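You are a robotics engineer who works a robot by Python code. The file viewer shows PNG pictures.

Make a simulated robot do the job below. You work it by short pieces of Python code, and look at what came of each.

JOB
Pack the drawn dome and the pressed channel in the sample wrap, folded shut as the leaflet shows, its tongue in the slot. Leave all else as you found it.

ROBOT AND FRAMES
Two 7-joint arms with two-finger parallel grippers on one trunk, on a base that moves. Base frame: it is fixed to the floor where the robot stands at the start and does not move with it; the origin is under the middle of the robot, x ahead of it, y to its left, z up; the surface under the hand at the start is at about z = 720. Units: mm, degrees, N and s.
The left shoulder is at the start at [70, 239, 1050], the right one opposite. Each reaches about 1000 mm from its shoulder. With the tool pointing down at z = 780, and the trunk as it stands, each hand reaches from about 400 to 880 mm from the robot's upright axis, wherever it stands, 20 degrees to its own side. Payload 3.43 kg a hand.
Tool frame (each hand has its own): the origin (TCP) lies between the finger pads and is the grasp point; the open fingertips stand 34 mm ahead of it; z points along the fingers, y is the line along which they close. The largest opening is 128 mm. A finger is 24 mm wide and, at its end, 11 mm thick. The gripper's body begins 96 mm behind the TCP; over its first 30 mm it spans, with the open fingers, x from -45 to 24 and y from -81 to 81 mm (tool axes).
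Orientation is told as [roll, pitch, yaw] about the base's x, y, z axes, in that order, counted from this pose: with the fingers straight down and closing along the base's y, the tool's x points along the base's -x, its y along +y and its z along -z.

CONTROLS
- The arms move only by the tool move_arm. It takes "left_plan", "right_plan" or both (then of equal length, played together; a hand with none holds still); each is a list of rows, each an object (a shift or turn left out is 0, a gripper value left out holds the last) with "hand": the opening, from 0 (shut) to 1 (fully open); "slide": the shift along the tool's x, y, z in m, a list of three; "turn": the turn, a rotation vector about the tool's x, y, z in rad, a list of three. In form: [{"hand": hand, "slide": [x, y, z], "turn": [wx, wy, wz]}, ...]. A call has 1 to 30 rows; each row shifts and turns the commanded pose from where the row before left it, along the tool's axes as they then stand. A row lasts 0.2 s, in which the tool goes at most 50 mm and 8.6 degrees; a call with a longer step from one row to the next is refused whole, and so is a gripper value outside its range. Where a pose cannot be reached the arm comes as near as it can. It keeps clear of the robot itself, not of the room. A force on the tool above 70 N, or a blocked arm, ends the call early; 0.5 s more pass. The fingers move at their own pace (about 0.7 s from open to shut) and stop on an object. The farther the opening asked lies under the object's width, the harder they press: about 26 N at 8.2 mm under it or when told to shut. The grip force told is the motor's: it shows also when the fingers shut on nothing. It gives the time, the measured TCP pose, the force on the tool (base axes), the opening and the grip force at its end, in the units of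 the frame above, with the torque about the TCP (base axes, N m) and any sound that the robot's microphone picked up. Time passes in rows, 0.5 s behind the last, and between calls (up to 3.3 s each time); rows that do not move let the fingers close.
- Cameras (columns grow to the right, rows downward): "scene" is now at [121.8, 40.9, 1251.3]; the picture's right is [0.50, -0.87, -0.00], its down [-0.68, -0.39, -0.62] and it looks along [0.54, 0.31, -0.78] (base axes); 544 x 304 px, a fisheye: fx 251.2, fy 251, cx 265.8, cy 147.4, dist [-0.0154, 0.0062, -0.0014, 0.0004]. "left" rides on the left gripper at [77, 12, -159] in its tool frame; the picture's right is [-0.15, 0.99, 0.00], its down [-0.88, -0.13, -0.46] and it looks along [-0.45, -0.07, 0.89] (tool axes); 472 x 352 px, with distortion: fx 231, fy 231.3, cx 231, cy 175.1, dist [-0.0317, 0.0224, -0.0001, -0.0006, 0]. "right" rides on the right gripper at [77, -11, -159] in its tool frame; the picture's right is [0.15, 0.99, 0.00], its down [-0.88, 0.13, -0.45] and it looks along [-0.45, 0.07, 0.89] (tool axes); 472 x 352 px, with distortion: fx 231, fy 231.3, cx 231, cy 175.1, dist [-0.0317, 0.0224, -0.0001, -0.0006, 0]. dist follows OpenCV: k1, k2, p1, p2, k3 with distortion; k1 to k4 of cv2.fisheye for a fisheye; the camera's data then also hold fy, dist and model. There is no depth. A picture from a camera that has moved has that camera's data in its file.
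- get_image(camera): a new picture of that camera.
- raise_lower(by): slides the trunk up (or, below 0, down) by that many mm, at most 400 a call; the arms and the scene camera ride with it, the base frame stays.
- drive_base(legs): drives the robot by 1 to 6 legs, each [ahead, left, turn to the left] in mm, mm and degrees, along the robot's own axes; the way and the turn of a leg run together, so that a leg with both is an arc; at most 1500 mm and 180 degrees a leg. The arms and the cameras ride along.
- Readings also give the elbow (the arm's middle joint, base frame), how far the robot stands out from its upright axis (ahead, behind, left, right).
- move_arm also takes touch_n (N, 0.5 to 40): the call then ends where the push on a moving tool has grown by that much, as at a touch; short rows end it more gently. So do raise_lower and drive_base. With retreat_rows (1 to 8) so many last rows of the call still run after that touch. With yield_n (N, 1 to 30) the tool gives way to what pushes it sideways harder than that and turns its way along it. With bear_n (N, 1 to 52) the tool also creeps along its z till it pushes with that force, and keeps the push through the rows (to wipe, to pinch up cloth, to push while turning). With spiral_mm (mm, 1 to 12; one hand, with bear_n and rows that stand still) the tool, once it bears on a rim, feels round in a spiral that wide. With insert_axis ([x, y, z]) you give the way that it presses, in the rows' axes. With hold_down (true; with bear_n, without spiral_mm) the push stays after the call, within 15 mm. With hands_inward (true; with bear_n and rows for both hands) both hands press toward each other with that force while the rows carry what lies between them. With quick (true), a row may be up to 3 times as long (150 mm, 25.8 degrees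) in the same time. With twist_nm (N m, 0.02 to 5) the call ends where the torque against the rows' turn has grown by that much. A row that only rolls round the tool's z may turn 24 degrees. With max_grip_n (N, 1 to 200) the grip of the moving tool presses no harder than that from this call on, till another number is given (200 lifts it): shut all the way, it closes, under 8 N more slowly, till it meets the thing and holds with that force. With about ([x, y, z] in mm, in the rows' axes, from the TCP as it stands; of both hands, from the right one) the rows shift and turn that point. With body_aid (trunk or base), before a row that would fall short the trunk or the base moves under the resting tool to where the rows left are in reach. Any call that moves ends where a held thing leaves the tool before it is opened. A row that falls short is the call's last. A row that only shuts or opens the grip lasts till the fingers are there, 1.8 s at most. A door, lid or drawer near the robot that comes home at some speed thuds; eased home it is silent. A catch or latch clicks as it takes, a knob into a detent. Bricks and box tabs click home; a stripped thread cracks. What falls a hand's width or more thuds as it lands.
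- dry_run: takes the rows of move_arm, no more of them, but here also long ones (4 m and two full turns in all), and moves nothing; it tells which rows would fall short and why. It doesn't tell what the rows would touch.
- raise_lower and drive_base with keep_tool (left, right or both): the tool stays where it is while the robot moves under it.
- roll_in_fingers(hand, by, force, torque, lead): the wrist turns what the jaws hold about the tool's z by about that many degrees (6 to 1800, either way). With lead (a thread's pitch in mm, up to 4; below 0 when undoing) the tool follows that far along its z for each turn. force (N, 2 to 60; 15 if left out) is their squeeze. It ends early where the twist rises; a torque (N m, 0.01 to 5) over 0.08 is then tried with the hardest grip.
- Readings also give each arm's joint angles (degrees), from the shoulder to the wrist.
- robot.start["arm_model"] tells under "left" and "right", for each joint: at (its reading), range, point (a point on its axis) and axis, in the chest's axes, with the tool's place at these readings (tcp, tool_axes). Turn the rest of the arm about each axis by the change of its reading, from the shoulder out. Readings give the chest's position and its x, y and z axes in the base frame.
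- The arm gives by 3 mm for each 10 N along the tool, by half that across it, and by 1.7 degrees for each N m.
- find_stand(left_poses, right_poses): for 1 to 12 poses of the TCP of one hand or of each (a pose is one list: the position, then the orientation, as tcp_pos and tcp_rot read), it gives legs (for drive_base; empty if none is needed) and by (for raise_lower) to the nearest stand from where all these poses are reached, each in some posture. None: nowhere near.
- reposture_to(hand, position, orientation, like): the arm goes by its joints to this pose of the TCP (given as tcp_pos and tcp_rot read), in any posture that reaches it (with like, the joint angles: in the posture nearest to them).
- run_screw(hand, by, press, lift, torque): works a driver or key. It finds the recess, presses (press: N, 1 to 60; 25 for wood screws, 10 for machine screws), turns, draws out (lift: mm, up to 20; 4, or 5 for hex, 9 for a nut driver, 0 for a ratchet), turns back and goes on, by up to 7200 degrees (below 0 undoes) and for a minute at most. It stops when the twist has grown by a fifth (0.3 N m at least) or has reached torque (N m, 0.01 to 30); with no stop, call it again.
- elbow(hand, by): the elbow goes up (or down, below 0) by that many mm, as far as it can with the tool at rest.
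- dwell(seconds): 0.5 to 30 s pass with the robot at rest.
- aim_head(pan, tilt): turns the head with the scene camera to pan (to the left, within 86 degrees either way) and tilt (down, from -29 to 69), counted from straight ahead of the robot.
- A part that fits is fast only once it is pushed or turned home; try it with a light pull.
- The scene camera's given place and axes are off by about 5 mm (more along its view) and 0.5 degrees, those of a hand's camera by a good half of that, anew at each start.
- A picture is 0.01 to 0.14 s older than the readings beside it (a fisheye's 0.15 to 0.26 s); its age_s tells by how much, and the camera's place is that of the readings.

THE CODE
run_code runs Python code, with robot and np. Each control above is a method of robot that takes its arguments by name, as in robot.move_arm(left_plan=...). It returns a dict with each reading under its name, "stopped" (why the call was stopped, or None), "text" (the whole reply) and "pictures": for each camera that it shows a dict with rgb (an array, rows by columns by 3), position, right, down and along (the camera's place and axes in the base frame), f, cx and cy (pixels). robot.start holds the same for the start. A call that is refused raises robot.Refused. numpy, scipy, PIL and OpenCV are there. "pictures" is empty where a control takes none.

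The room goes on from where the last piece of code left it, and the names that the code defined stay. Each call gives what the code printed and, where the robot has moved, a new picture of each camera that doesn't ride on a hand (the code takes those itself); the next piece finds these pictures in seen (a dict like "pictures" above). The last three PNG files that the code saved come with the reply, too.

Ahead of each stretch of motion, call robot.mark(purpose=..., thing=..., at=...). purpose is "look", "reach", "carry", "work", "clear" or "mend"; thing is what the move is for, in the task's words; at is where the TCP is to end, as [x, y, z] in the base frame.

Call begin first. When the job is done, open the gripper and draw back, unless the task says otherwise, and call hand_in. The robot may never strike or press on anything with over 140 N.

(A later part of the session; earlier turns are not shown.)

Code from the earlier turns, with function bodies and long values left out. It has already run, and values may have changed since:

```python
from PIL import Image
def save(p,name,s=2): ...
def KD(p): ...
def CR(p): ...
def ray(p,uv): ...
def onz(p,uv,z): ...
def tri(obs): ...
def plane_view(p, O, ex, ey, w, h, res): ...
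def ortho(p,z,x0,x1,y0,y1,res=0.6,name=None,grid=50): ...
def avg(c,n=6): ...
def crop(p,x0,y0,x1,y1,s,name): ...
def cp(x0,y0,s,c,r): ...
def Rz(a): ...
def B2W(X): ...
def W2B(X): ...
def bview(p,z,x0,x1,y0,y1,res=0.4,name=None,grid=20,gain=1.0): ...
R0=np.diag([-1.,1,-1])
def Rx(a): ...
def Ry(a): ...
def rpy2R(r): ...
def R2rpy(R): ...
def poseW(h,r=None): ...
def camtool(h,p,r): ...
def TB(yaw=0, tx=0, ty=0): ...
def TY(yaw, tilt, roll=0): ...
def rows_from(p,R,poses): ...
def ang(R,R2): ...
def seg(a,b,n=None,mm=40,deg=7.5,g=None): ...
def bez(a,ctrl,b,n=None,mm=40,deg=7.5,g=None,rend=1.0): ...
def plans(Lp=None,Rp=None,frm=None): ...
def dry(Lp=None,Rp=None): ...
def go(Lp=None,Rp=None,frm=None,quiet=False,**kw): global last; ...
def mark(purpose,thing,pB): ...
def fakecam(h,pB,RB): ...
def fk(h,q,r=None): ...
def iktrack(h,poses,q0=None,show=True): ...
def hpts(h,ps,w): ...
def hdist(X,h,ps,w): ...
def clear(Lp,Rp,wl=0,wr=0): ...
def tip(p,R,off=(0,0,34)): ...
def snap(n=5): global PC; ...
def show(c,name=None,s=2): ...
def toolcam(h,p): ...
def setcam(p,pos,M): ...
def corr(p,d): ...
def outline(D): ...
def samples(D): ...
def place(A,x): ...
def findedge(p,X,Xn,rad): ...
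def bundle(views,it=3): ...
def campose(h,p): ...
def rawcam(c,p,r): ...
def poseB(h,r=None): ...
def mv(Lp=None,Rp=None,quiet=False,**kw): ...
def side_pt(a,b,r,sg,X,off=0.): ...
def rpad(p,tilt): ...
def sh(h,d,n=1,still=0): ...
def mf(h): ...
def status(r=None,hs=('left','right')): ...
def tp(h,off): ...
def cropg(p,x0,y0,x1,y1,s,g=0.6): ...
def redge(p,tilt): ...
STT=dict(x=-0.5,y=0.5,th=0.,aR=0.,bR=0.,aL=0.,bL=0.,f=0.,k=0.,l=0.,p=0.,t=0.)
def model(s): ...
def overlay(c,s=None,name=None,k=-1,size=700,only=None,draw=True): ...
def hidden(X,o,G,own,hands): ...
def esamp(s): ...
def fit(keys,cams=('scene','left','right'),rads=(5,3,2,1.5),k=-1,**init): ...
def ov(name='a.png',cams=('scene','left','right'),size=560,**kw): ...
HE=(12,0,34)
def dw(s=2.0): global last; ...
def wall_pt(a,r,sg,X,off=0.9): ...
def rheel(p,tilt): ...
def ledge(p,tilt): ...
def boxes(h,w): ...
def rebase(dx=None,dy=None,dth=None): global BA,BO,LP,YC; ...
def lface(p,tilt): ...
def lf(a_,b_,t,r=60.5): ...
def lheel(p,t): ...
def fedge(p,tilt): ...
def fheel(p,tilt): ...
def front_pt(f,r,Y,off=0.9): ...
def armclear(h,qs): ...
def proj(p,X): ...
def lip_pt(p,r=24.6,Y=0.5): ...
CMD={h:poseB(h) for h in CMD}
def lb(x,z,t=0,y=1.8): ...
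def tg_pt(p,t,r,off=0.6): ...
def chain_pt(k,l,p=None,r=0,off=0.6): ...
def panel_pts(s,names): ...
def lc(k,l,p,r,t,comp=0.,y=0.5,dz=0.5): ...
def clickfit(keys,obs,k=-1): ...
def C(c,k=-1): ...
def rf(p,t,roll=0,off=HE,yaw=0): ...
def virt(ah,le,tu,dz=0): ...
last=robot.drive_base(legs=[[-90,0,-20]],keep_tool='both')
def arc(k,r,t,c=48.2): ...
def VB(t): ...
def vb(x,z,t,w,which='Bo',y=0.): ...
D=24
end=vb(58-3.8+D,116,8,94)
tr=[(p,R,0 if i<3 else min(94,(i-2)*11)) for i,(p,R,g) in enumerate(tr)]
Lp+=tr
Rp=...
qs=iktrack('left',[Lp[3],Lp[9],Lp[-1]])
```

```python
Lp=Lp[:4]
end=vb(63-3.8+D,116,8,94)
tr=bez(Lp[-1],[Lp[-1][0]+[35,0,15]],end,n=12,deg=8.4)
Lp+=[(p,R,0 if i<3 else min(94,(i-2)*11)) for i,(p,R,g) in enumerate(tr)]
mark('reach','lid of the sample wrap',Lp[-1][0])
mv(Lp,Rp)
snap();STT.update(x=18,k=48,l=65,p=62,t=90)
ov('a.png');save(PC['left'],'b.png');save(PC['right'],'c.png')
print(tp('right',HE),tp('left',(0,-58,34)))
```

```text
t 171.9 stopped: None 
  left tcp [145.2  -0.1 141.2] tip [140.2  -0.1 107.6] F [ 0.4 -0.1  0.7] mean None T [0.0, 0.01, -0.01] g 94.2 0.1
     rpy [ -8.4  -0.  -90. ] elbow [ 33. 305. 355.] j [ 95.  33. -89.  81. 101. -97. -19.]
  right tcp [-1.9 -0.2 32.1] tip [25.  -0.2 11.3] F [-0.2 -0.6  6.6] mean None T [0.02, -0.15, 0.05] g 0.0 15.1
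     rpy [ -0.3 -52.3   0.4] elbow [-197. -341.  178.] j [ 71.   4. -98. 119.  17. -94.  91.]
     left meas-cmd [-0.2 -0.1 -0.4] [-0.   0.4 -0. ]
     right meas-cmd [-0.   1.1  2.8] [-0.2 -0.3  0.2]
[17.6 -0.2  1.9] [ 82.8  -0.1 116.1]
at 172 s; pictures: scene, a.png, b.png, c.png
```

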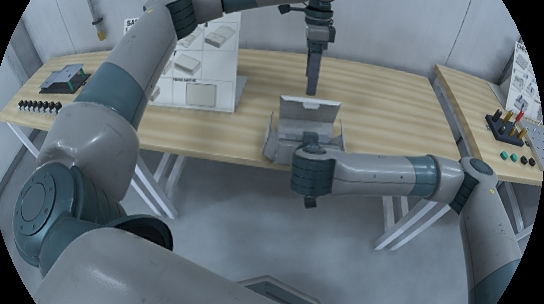

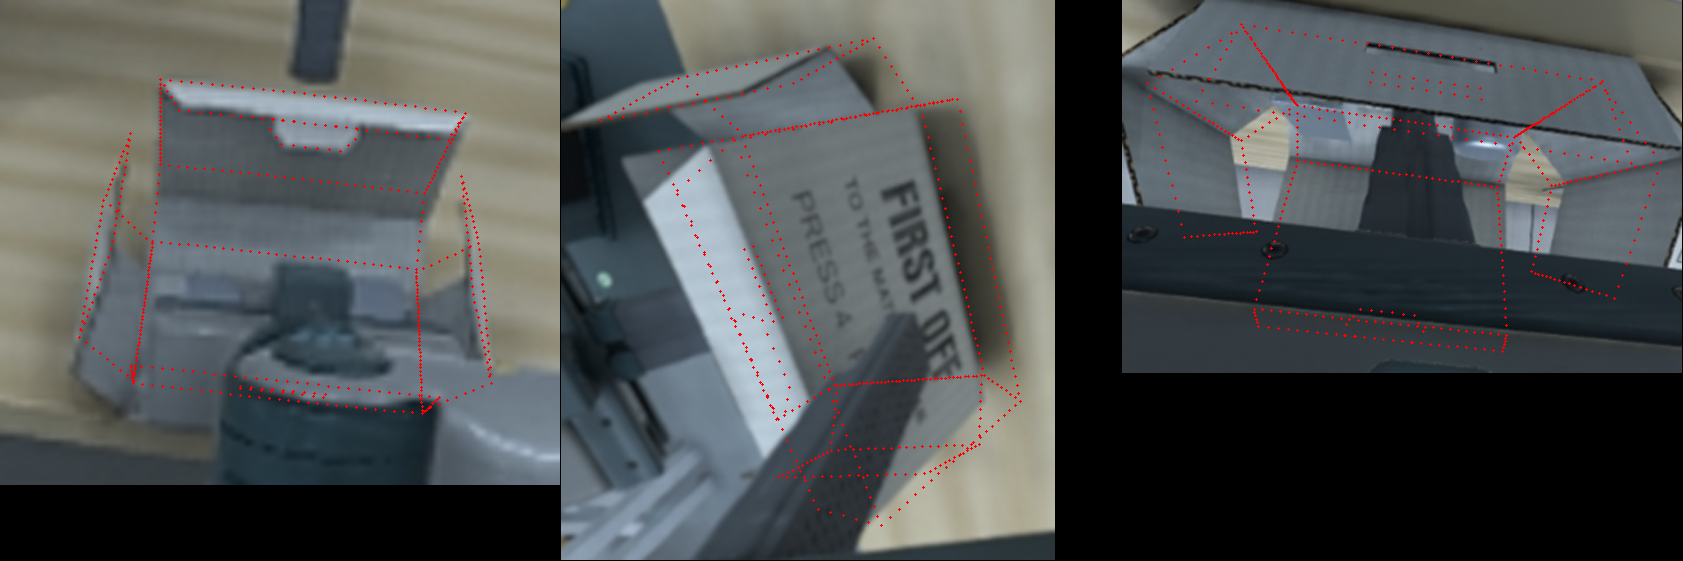

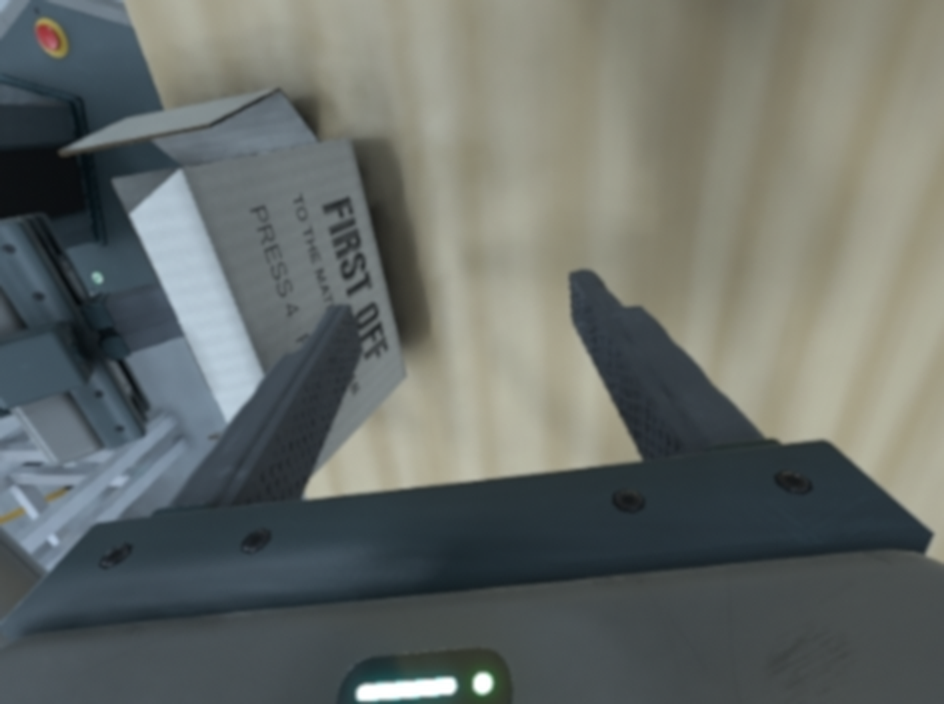

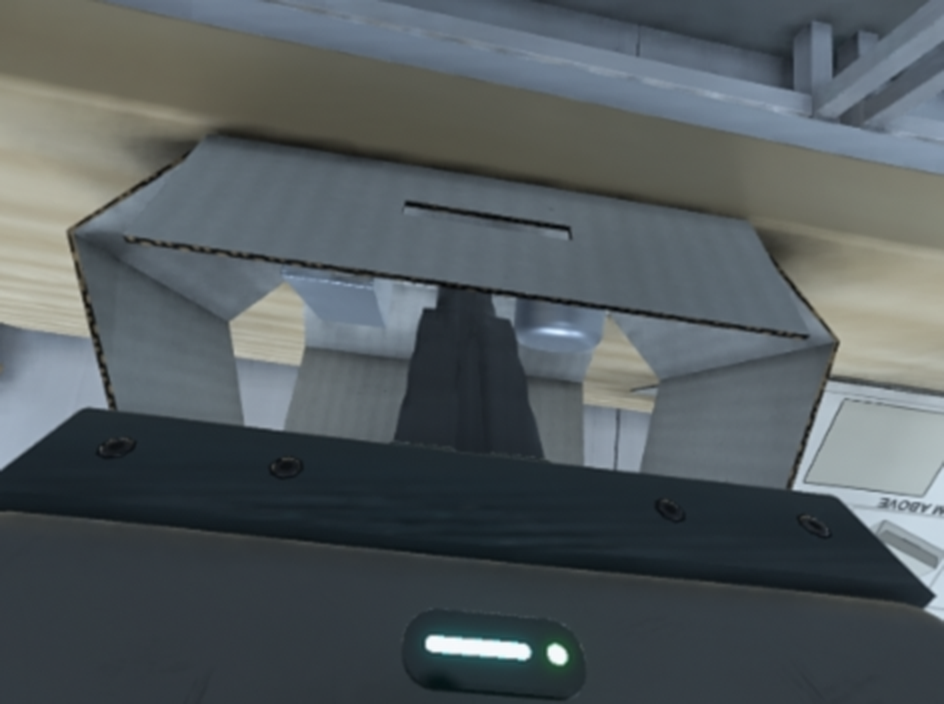

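```python
STT.update(x=-3.8,k=46,l=63,p=62,t=90)
clickfit(['x','k','l','p'],[('left','back',1,(349/2,140/2)),('left','back',2,(406/2,376/2)),('left','lip',0,(183/2,167/2)),('left','lip',1,(131/2,215/2)),('right','front',3,(208/2,134/2)),('right','front',0,(752/2,222/2))])
fit(['x','y','th','aL','aR','bL','bR','f','k','l','p','t'],rads=(5,3,2,1.5))
ov('a.png')
print(W2B(onz(C('left'),np.array([[130/2,20/2],[160/2,105/2]]),B2W([0,0,0])[2])))
```

```text
{'x': np.float64(-3.5), 'k': np.float64(46.8), 'l': np.float64(56.6), 'p': np.float64(60.8)} [-0.6 -2.1  0.   0.3  0.4 -0.3 -0.8 -2.5  2.1 -0.7  0.4 -0.2]
fit {'x': (-3.2, 0.2), 'y': (-0.8, 0.2), 'th': (-0.0, 0.1), 'aL': (46.0, 0.4), 'aR': (48.8, 0.6), 'bL': (57.3, 0.6), 'bR': (61.9, 1.2), 'f': (64.9, 0.3), 'k': (46.5, 0.3), 'l': (58.5, 0.5), 'p': (59.3, 0.9), 't': (83.6, 13.0)} [252, 197, 205] med 0.25
[[-49.7 153.8   0. ]
 [-52.7 110.6   0. ]]
at 172 s; pictures: a.png
```

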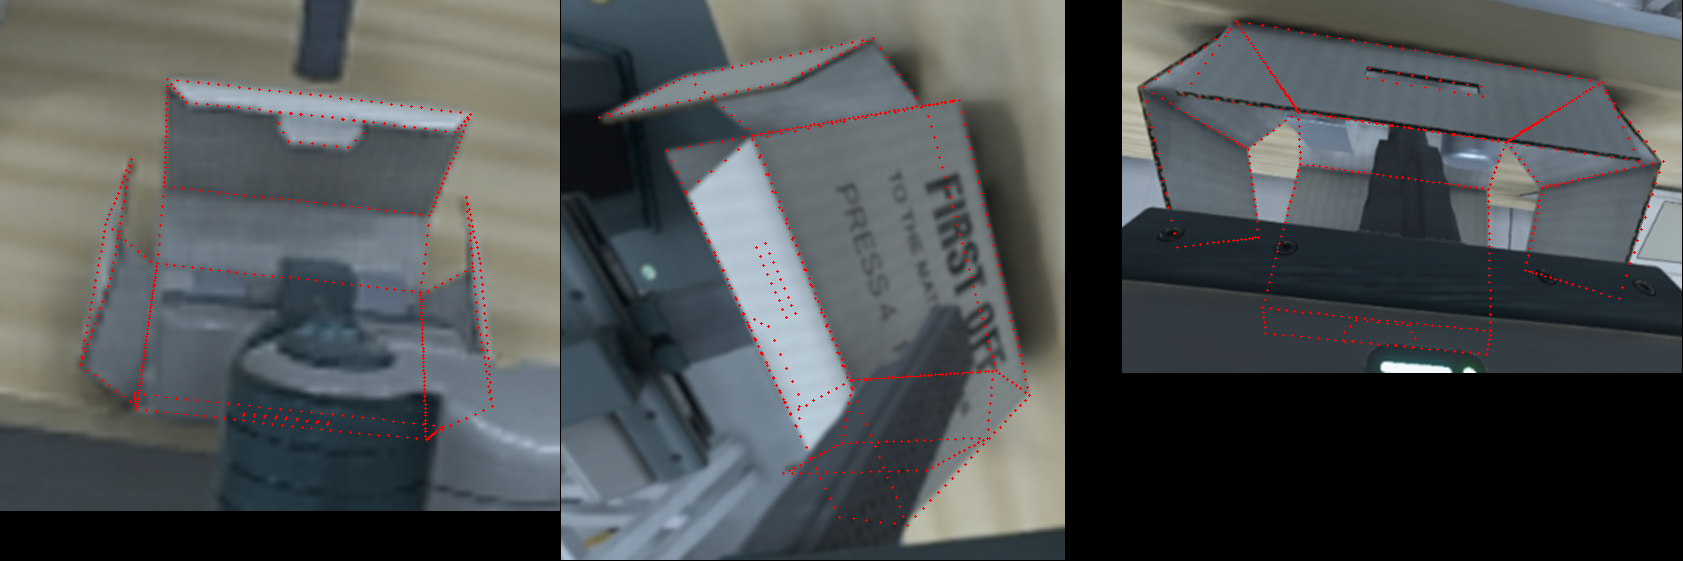

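```python
def rl(x,y,z,w,roll=0,t=60):
    p,R=rf((x,y,z),t,roll,off=(12,w/2,34));return (p,R,w)
Rp=[rl(x,-1.3,-0.3,0,0,52) for x in (28,40,48,56,64,70)]+[rl(66,-1.3,8,0,0,52),rl(50,-1.3,32,0,0,54),rl(28,12,58,26,0,56),rl(8,40,82,62,0,58),rl(-6,70,96,98,0,60),rl(-13,95,99,128,0,60),rl(-13,102,95,128,0,60)]
s=dict(STT,x=20)
for p in Rp[5:]: print([round(hdist(panel_pts(s,n),'right',p,p[2]),1) for n in (['front'],['flapL'],['flapR'],['lid','lip','tongue'])])
clear([CMD['left']],Rp,94,0)
qs=iktrack('right',[Rp[5],Rp[-1],rl(-13,22,52,128,-19),rl(-13,32,48,64,0)])
dry(None,Rp)
```

```text
[np.float64(32.0), np.float64(25.2), np.float64(15.4), np.float64(21.8)]
[np.float64(39.3), np.float64(27.4), np.float64(19.0), np.float64(21.4)]
[np.float64(52.1), np.float64(46.0), np.float64(41.9), np.float64(31.2)]
[np.float64(58.3), np.float64(62.7), np.float64(53.3), np.float64(42.8)]
[np.float64(66.2), np.float64(39.0), np.float64(48.9), np.float64(35.5)]
[np.float64(70.4), np.float64(11.7), np.float64(44.9), np.float64(42.6)]
[np.float64(69.5), np.float64(10.3), np.float64(40.6), np.float64(50.2)]
[np.float64(66.0), np.float64(12.5), np.float64(46.7), np.float64(48.9)]
min clearance hand-hand, L-leaflet, R-leaflet, L z, R z: [ 56.5 103.5 205.4  99.9  -0.3]
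right err 0.0 0.0 q [ 72.   3. -96. 110.  19. -86.  88.] elbow [-193. -334.  190.] wrist [-135.   -1.  175.]
right err 0.0 0.0 q [  76.   -3.  -95.  126.   16. -108.   94.] elbow [-172. -292.  216.] wrist [-241.   38.  240.]
right err 0.0 0.0 q [  81.    0. -103.  128.   17. -112.   87.] elbow [-173. -320.  247.] wrist [-241.    9.  210.]
right err 0.0 0.0 q [  74.    3. -100.  128.   11. -103.   96.] elbow [-191. -334.  197.] wrist [-241.   -0.  193.]
every row is in reach
at 172 s; pictures: scene
```

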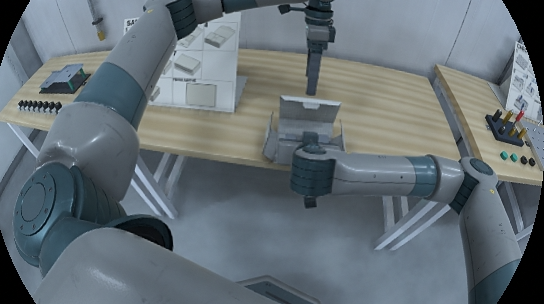

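```python
mark('work','sample wrap',Rp[5][0])
mv(None,Rp[:6],quiet=True);print(last['stopped'],last['right_force'])
if not last['stopped']:
    mark('reach','side flaps of the sample wrap',Rp[-1][0])
    mv(None,Rp[6:])
snap();STT.update(x=20)
fit(['x','y','th','aL','aR','bL','bR','f','k','l','p'],rads=(6,5,3,2,1.5))
ov('a.png');save(PC['left'],'b.png');save(PC['right'],'c.png')
print(tp('right',(12,64,34)),tp('left',(0,-58,34)))
```

```text
None [-3.6, -0.8, 7.4]
t 176.2 stopped: None 
  left tcp [146.6  -0.4 141.8] tip [141.7  -0.4 108.1] F [ 0.8 -0.1 -0.5] mean None T [0.03, 0.01, -0.02] g 94.2 0.0
  right tcp [-37.6  37.6 120.1] tip [ -8.2  37.6 103. ] F [1.  0.6 0.7] mean None T [-0.03, 0.01, 0.0] g 128.1 0.1
     rpy [ -0.4 -59.7   0.5] elbow [-172. -295.  219.] j [  76.   -4.  -95.  127.   17. -108.   94.]
     right meas-cmd [-1.1 -0.4 -2.3] [-0.2  0.3  0.1]
fit {'x': (16.4, 0.2), 'y': (-1.4, 0.2), 'th': (0.1, 0.1), 'aL': (44.3, 0.6), 'aR': (48.4, 0.7), 'bL': (55.5, 0.7), 'bR': (63.0, 0.6), 'f': (63.1, 0.3), 'k': (39.8, 0.3), 'l': (63.1, 0.5), 'p': (56.7, 1.2)} [176, 215, 394] med 0.37
[-14.4 101.6  92.4] [ 84.3  -0.5 116.5]
at 176 s; pictures: scene, a.png, b.png, c.png
```

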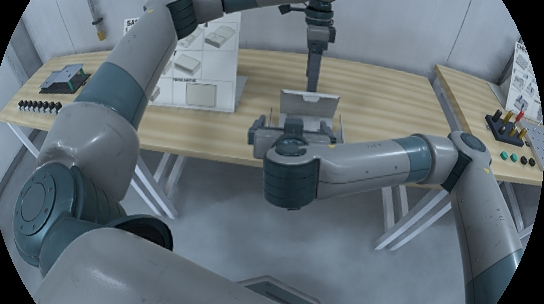

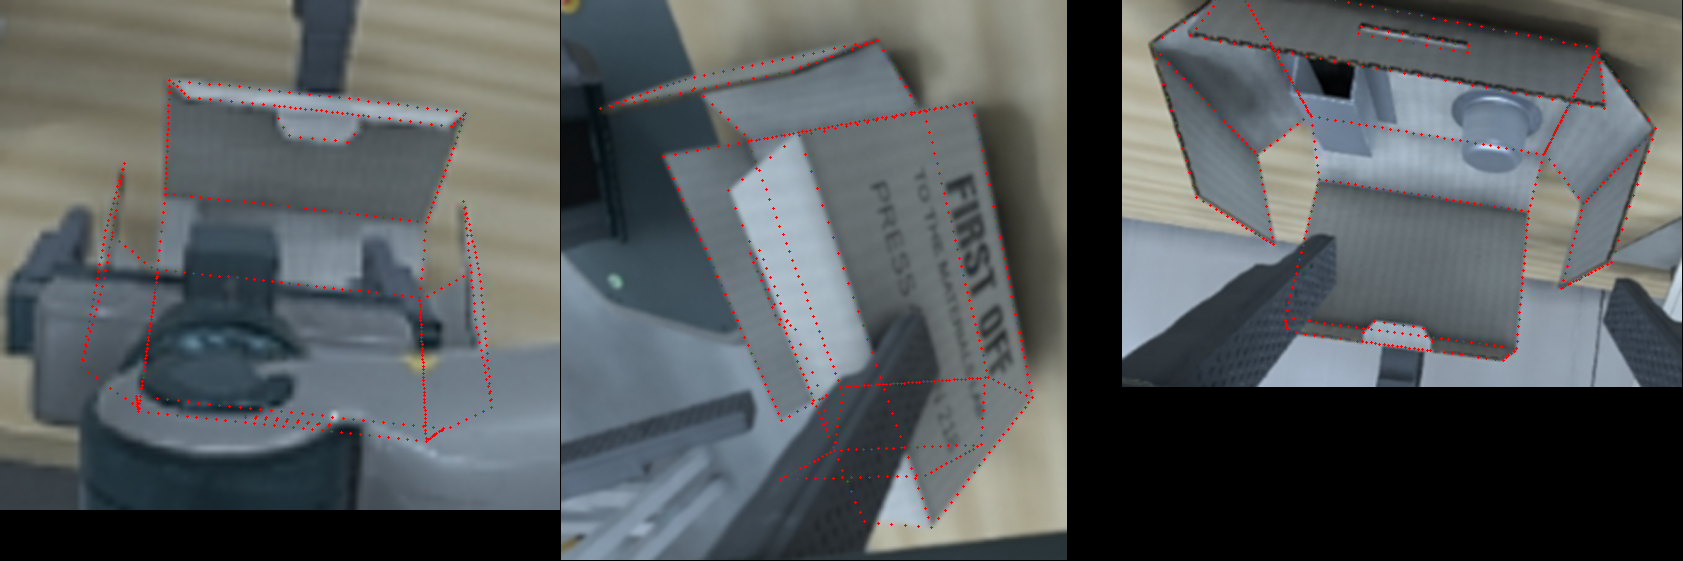

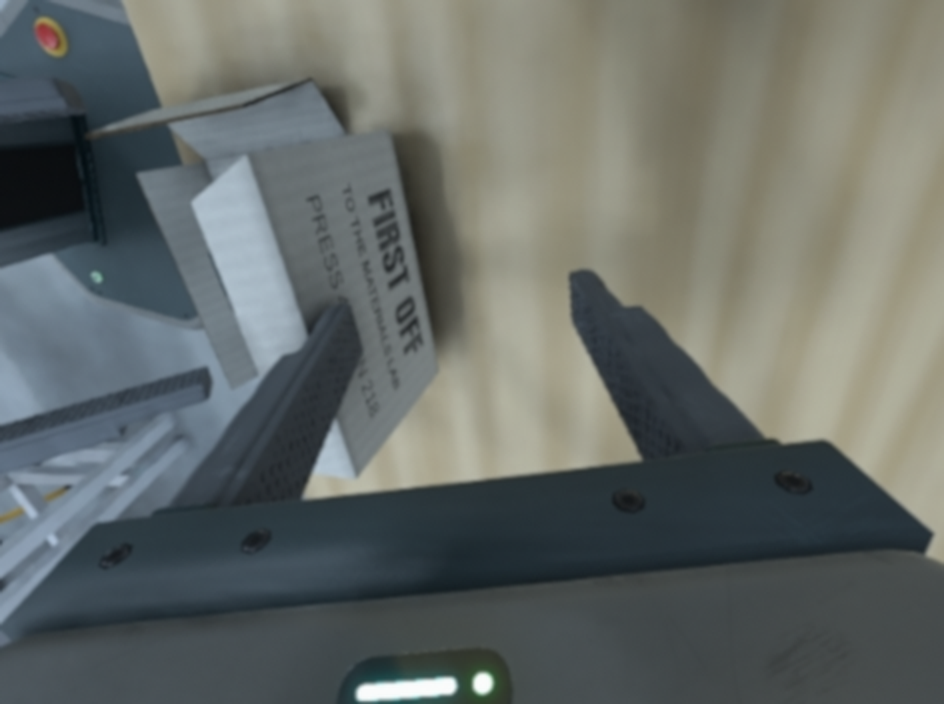

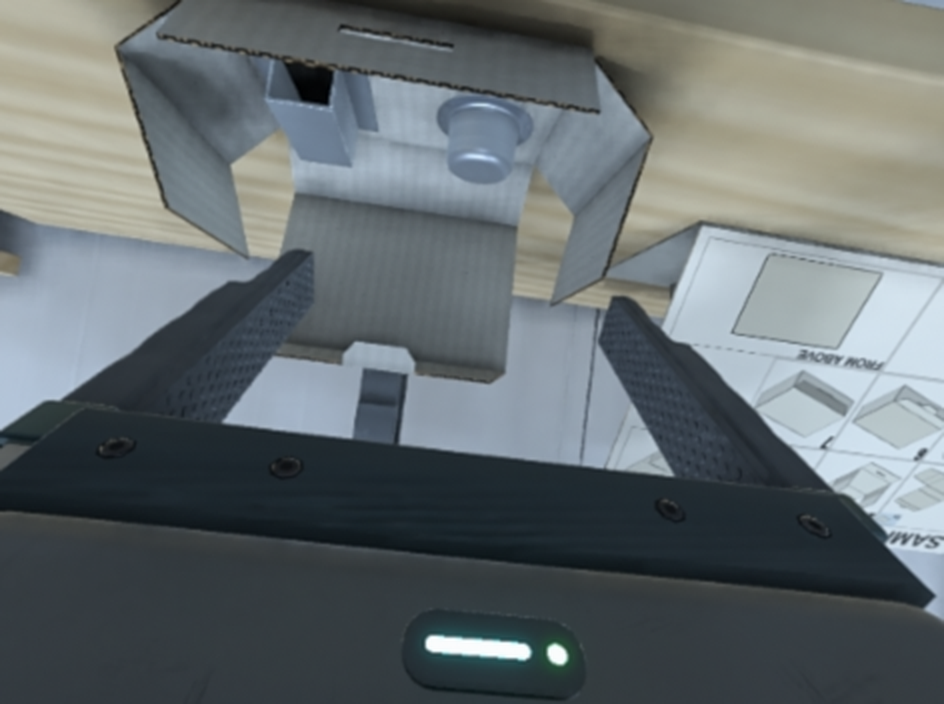

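```python
rebase()
def two(PL,PR,x,t=60):
    d=np.array(PR,float)-PL;w=min(128,np.linalg.norm(d));return rl(x,PL[0],PL[1],w,-np.degrees(np.arctan2(d[1],-d[0])),t)
def nat(n,u,r=46):
    a0,b0=STT['a'+n],STT['b'+n];return side_pt(a0+(88-a0)*u,b0+(86-b0)*u,r,1 if n=='L' else -1,0,0.7)[1:]
XF=-28
Rp=[rl(XF,103,83,128,-1)]
for u,ro,dy,dz in ((0.06,-3,0,1),(0.25,-7,0,0),(0.45,-12,0,0),(0.65,-17,-1,0.5),(0.83,-19,-4,2),(1.0,-19,-9,4)):
    q=nat('L',u);Rp.append(rl(XF,q[0]+dy,q[1]+dz,128,ro))
Rp.append(rl(XF,23,52,128,-13))
for u,PL in ((0,(23,51.5)),(0.25,(23.5,51.5)),(0.5,(24,51)),(0.75,(26,50)),(1,(29,49))):
    Rp.append(two(np.array(PL,float),nat('R',u)+[0,0.5],XF))
for p in Rp: print(p[0]+p[1]@[12,p[2]/2,34],p[0]+p[1]@[12,-p[2]/2,34],round(p[2]),[float(round(hdist(panel_pts(STT,n),'right',p,p[2]),1)) for n in (['front'],['flapR'],['lid','lip','tongue'])])
clear([CMD['left']],Rp,94,128)
qs=iktrack('right',Rp[3:8])
dry(None,Rp)
```

```text
[-28. 103.  83.] [-28.  -25.   85.2] 128 [61.2, 46.2, 53.2]
[-28.   94.2  77.6] [-28.  -33.6  84.3] 128 [57.6, 37.6, 55.7]
[-28.   78.9  76.5] [-28.  -48.2  92.1] 128 [53.6, 23.5, 58.9]
[-28.   63.6  72.9] [-28.  -61.6  99.5] 128 [48.3, 16.6, 57.2]
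[-28.   48.9  66.7] [-28.  -73.5 104.2] 128 [41.9, 17.6, 56.6]
[-28.   35.5  60. ] [-28.  -85.5 101.6] 128 [35.6, 13.7, 59.0]
[-28.   22.8  52.7] [-28.  -98.2  94.4] 128 [29.1, 17.2, 65.6]
[-28.  23.  52.] [ -28.  -101.7   80.8] 128 [29.9, 15.8, 73.6]
[-28.   23.   51.5] [-28.  -87.9  76.1] 114 [29.5, 1.4, 71.6]
[-28.   23.5  51.5] [-28.  -71.   74.5] 97 [29.3, 3.0, 69.7]
[-28.  24.  51.] [-28.  -55.5  69.1] 82 [29.0, 19.2, 70.8]
[-28.  26.  50.] [-28.  -42.2  60.4] 69 [29.0, 32.6, 70.6]
[-28.  29.  49.] [-28.  -31.8  49.2] 61 [29.7, 37.0, 75.7]
min clearance hand-hand, L-leaflet, R-leaflet, L z, R z: [ 84.5 103.5 170.6  99.9  43.4]
right err 0.0 0.0 q [  80.   -3.  -99.  126.   18. -111.   89.] elbow [-185. -299.  240.] wrist [-256.   31.  228.]
right err 0.0 0.0 q [  81.   -3. -101.  126.   19. -112.   88.] elbow [-182. -299.  251.] wrist [-256.   30.  224.]
right err 0.0 0.0 q [  82.   -2. -102.  127.   19. -112.   87.] elbow [-184. -306.  253.] wrist [-256.   22.  218.]
right err 0.0 0.0 q [  82.    0. -104.  128.   18. -111.   87.] elbow [-189. -319.  251.] wrist [-256.   10.  211.]
right err 0.0 0.0 q [  80.    3. -103.  129.   16. -108.   90.] elbow [-198. -338.  238.] wrist [-256.   -7.  208.]
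every row is in reach
at 176 s; pictures: scene
```

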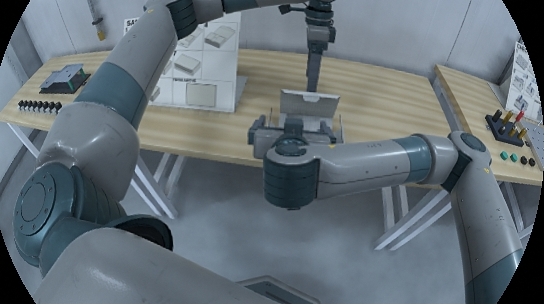

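```python
Rp1=[rl(XF,103,84,128,-1,59)]
for u,ro,dy,dz in ((0.06,-3,0,2),(0.25,-7,0,1),(0.45,-12,0,1),(0.65,-17,-1,1.5),(0.83,-19,-4,3),(1.0,-19,-9,5)):
    q=nat('L',u);Rp1.append(rl(XF,q[0]+dy,q[1]+dz,128,ro,57.5))
Rp1.append(rl(XF,23,53,128,-14,58))
Rp2=Rp[8:]
mark('work','side flaps of the sample wrap',Rp[-1][0])
mv(None,Rp1)
REST=dict(STT)
snap();STT.update(aL=87,bL=86)
fit(['x','y','th','aL','aR','bL','bR','f','k','l'],rads=(6,5,3,2,1.5))
ov('a.png');save(PC['right'],'c.png')
print(tp('right',(12,64,34)),tp('right',(12,-64,34)))
```

```text
t 178.3 stopped: None 
  left tcp [130.2   0.9 141.8] tip [125.2   0.8 108.1] F [ 0.4 -0.1  0. ] mean None T [0.0, 0.0, 0.01] g 94.2 0.0
  right tcp [-52.4 -31.7  95.2] tip [-23.6 -36.1  77.7] F [ 0.3 -0.3  0.6] mean None T [0.03, -0.0, -0.02] g 128.1 0.0
     rpy [-25.2 -55.2  21.2] elbow [-197. -331.  239.] j [  79.    2. -101.  129.   18. -109.   88.]
     right meas-cmd [-1.9  0.5 -0.6] [-0.1  0.1 -0. ]
fit {'x': (0.1, 0.2), 'y': (0.5, 0.3), 'th': (0.0, 0.1), 'aL': (84.7, 0.5), 'aR': (49.1, 0.7), 'bL': (86.7, 0.7), 'bR': (61.9, 0.7), 'f': (62.0, 0.4), 'k': (39.8, 0.3), 'l': (63.2, 0.4)} [191, 165, 315] med 0.3
[-30.   23.5  52.3] [ -29.9 -100.7   83.4]
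at 178 s; pictures: scene, a.png, c.png
```

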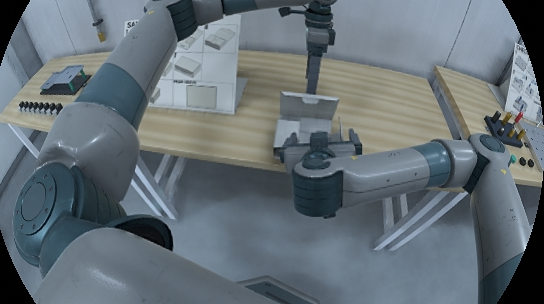

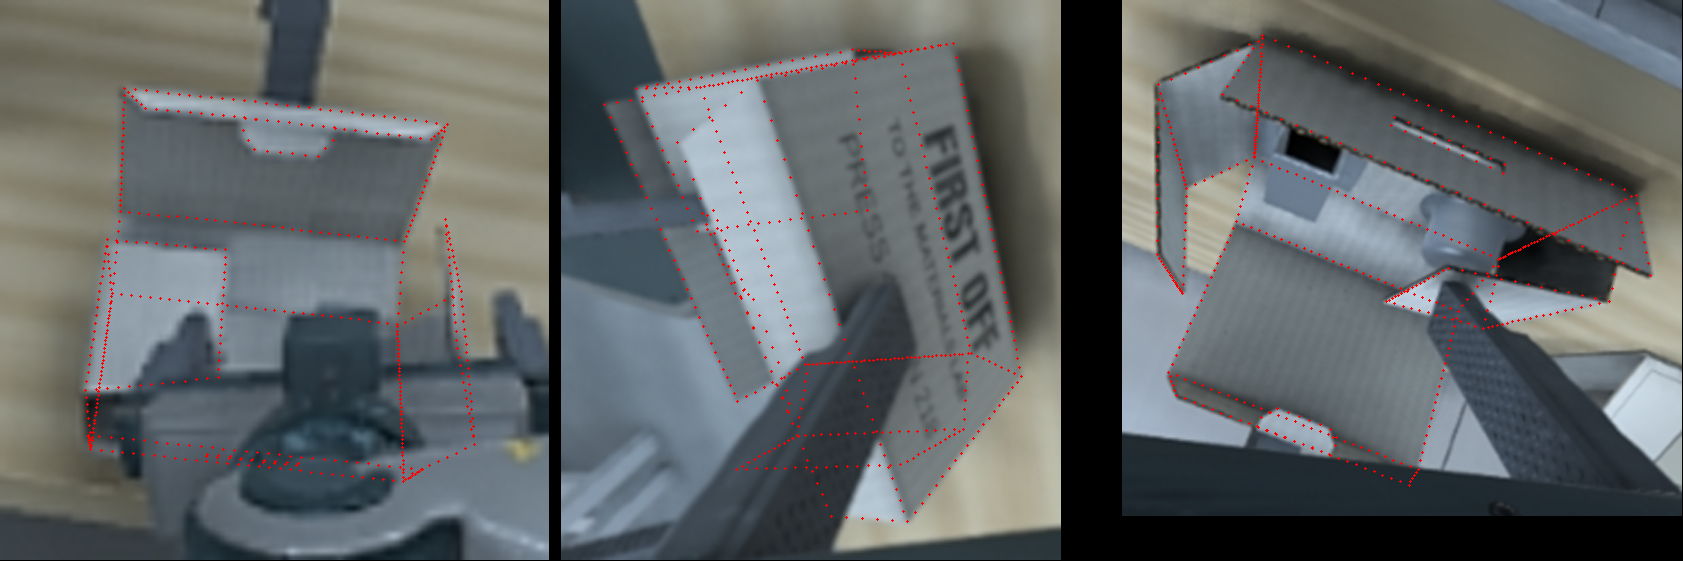

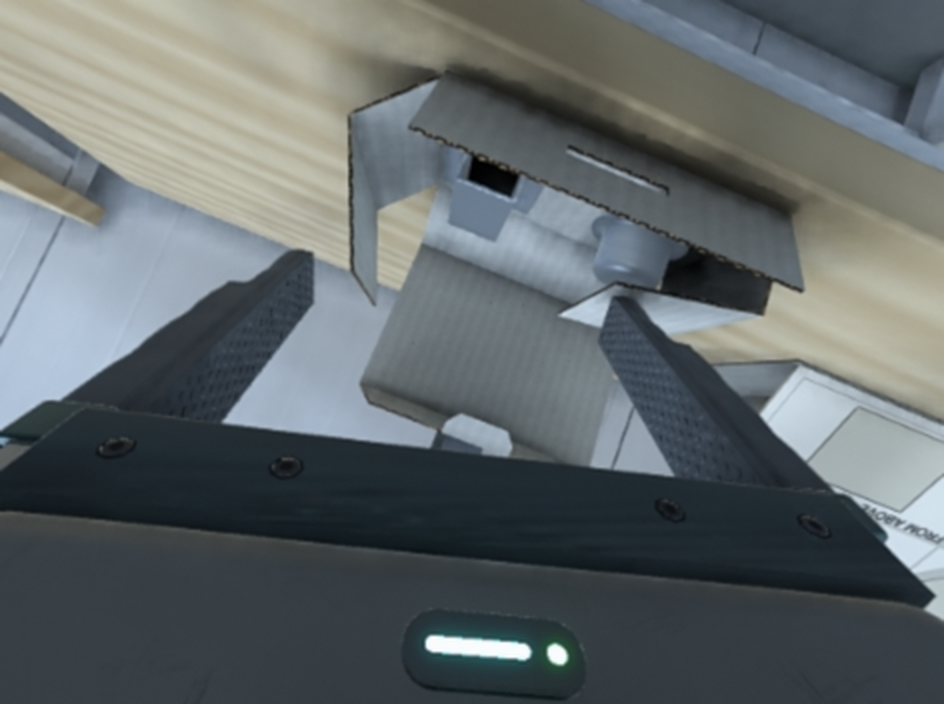

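```python
def lidpt(k,d,r,off=0.7):
    return chain_pt(k,d-k,None,r,off)
Lp=[CMD['left']]*3
for u in (0.06,0.18,0.33,0.5,0.67,0.82,0.94,1.0):
    q=lidpt(41+23*u,103+43*u,89-u);Lp.append(vb(q[0],q[1],8+22*u,94,'Bo',0))
Rp2=[rl(XF+1,23,52.5,122,-12.5,59)]+[(p+[1.5,0,0.5],R,w) for p,R,w in Rp[8:]]
clear(Lp,Rp2,94,61)
qs=iktrack('left',[Lp[6],Lp[-1]]);armclear('left',qs)
mark('work','side flaps and lid of the sample wrap',Lp[-1][0])
mv([CMD['left']]+Lp+[Lp[-1]],Rp2)
snap();STT.update(aL=86,bL=87,aR=86,bR=87,k=62,l=84,p=59)
fit(['x','y','th','aL','aR','bL','bR','f','k','l','p'],rads=(6,5,3,2,1.5))
ov('a.png');save(PC['left'],'b.png');save(PC['right'],'c.png')
w=last['right_grip_width'];print(tp('right',(12,w/2,34)),tp('right',(12,-w/2,34)),tp('left',(0,-58,34)),tp('left',(0,47,34)))
```

```text
min clearance hand-hand, L-leaflet, R-leaflet, L z, R z: [ 29.  100.6 213.2  32.1  49.4]
left err 0.0 0.0 q [ 91.  33. -89.  79. 108. -99. -20.] elbow [ 17. 301. 335.] wrist [171.  -0. 345.]
left err 0.0 0.0 q [  86.   32.  -88.   76.  115. -101.  -21.] elbow [ 17. 295. 304.] wrist [183.  -0. 295.]
left arm axis to leaflet [152. 133.]
t 181.3 stopped: None 
  left tcp [66.6 -0.5 91. ] tip [49.6 -0.6 61.6] F [1.  0.1 1.7] mean None T [0.01, 0.1, -0.03] g 94.2 0.0
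     rpy [-30.   -0.3 -90.1] elbow [ 18. 295. 303.] j [  86.   32.  -87.   76.  114. -101.  -21.]
  right tcp [-50.9  -1.4  78.4] tip [-21.4  -1.7  61.4] F [-0.5  0.2 -0.3] mean None T [0.01, -0.03, -0.01] g 60.9 0.1
     rpy [ -1.2 -59.9   0.9] elbow [-211. -336.  203.] j [  73.    3. -101.  128.   10. -103.   95.]
     left meas-cmd [ 1.5 -0.5  0.4] [-0.3  0.  -0.1]
     right meas-cmd [-0.9 -0.1  1.4] [-0.4  0.1 -0.1]
fit {'x': (-5.8, 0.4), 'y': (1.6, 0.3), 'th': (0.0, 0.2), 'aL': (91.1, 2.2), 'aR': (78.3, 0.7), 'bL': (86.2, 2.5), 'bR': (99.3, 1.4), 'f': (61.5, 0.6), 'k': (59.9, 0.5), 'l': (81.8, 0.5), 'p': (58.8, 0.9)} [89, 80, 120] med 0.3
[-27.4  28.7  50.7] [-27.5 -32.2  51.3] [-0.6 -0.3 90.6] [90.3 -0.8 38.1]
at 181 s; pictures: scene, a.png, b.png, c.png
```

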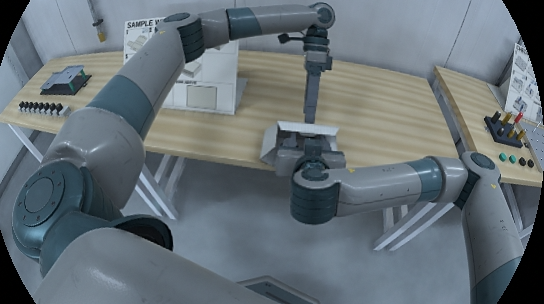

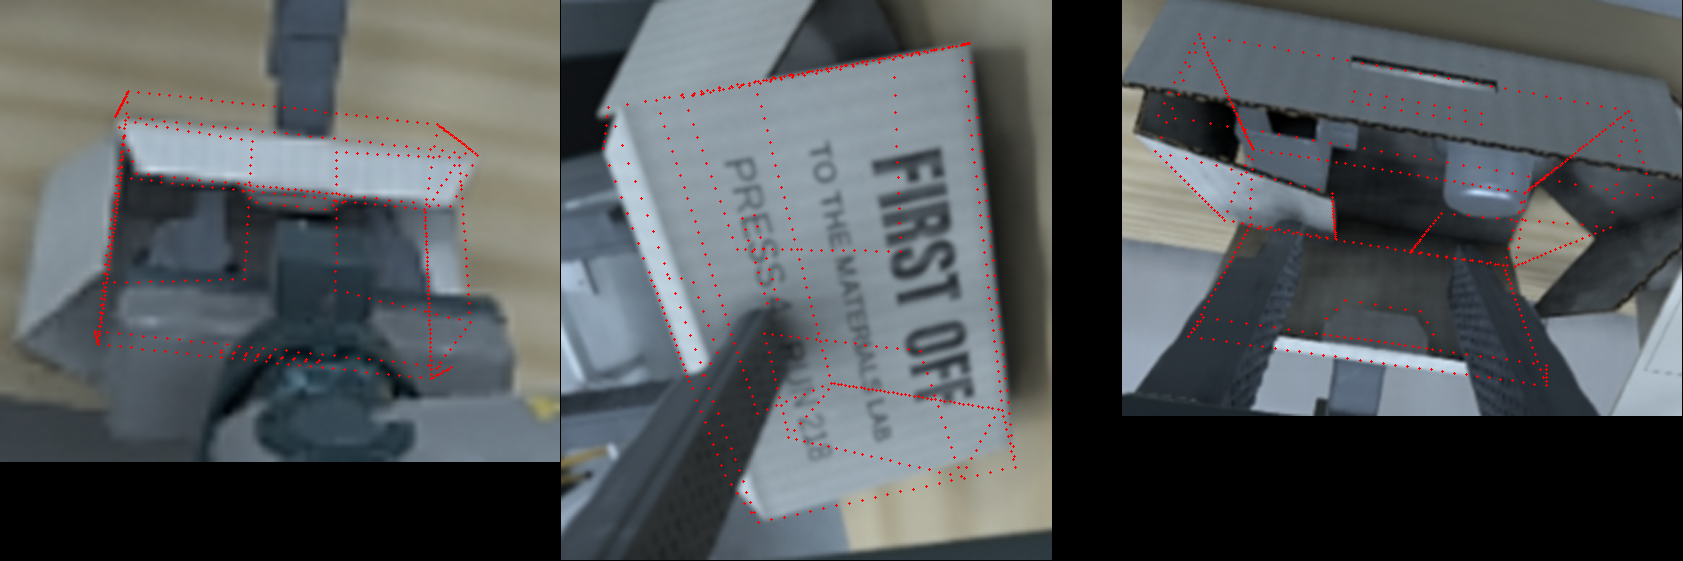

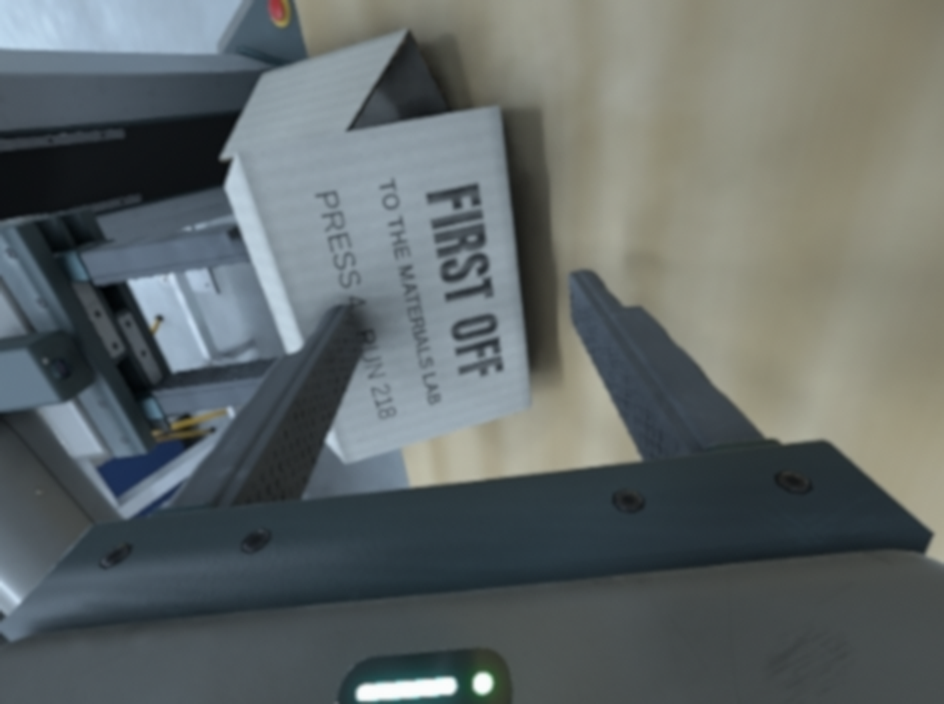

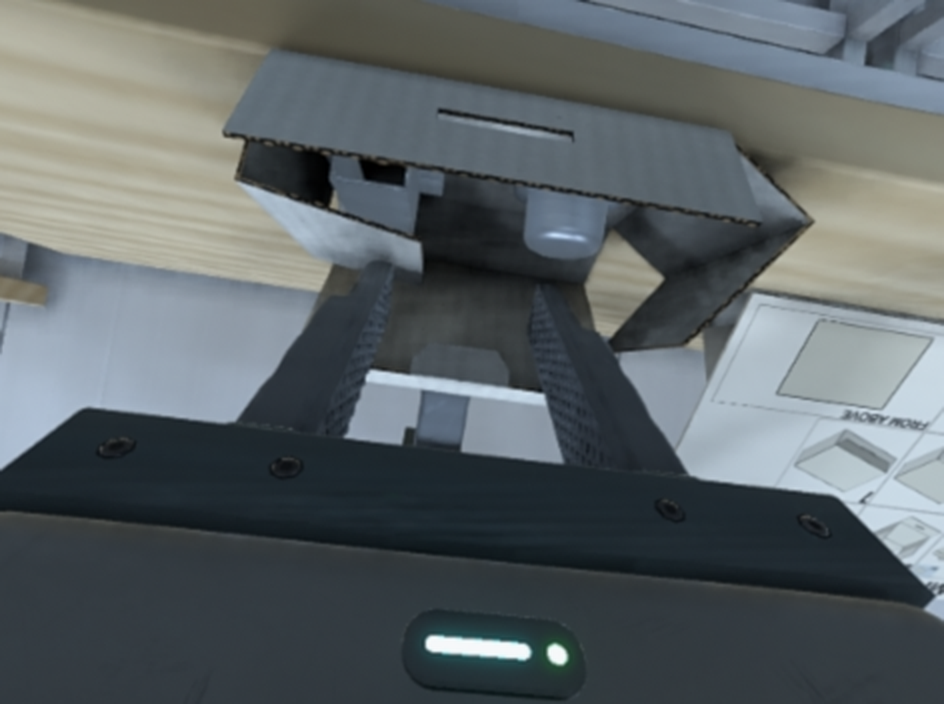

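```python
STT.update(x=-8,aL=30,bL=95)
clickfit(['x','y','th','aL','bL','aR','bR','f','k','l'],[('right','front',3,(275/2,52/2)),('right','front',0,(729/2,131/2)),('right','front',2,(224/2,133/2)),('right','front',1,(760/2,224/2)),
 ('right','wallL',2,(812/2,222/2)),('right','wallL',1,(664/2,275/2)),('right','flapL',1,(612/2,345/2)),('right','flapL',2,(688/2,343/2)),('left','wallL',1,(408/2,29/2)),('left','wallL',2,(263/2,72/2)),('left','flapL',2,(220/2,157/2)),
 ('right','wallR',2,(237/2,178/2)),('right','flapR',2,(420/2,243/2)),('left','back',1,(500/2,107/2)),('left','back',2,(531/2,403/2)),('left','lid',2,(349/2,462/2))])
fit(['x','y','th','aL','aR','bL','bR','f','k','l','p'],rads=(3,2,1.5))
ov('a.png');G=model(STT)
for n in ('flapL','flapR','lid','lip'): print(n,G[n])
Image.fromarray(cropg(PC['right'],230,70,420,220,5)).save('c.png');Image.fromarray(cropg(PC['left'],90,0,270,130,5,1)).save('b.png')
```

```text
{'x': np.float64(-26.2), 'y': np.float64(1.1), 'th': np.float64(0.3), 'aL': np.float64(33.9), 'bL': np.float64(92.0), 'aR': np.float64(82.7), 'bR': np.float64(87.3), 'f': np.float64(62.9), 'k': np.float64(34.1), 'l': np.float64(100.5)} [-0.2 -1.7 -0.3 -0.1  1.9 -0.5 -1.2 -1.3  0.5 -2.7  2.1 -0.2 -5.   3.3  0.2 -0.3  0.8 -1.   0.3  0.6 -1.3 -0.3  0.7 -1.3 -0.3 -0.1 -0.2 -1.5  1.   2.1 -0.2
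  0. ]
fit {'x': (-26.4, 0.2), 'y': (1.7, 0.2), 'th': (-0.1, 0.1), 'aL': (36.9, 0.7), 'aR': (81.9, 0.6), 'bL': (89.9, 0.5), 'bR': (87.7, 1.1), 'f': (62.8, 0.3), 'k': (34.6, 0.4), 'l': (100.5, 0.4), 'p': (54.8, 1.0)} [148, 174, 264] med 0.35
flapL [[ 22.7 111.4  26.3]
 [ 14.8  75.5  74.3]
 [-67.4  75.6  74.3]
 [-75.3 111.5  26.3]]
flapR [[ 22.5 -80.2  42.7]
 [ 14.7 -21.2  53.5]
 [-67.5 -21.1  53.5]
 [-75.5 -80.1  42.7]]
lid [[ 60.9  77.6  26. ]
 [-12.9  77.7  99.3]
 [-13.  -74.3  99.3]
 [ 60.7 -74.4  26. ]]
lip [[-12.9  77.7  99.3]
 [-37.1  66.8  95.1]
 [-37.3 -63.2  95.1]
 [-13.  -74.3  99.3]]
at 181 s; pictures: a.png, c.png, b.png
```

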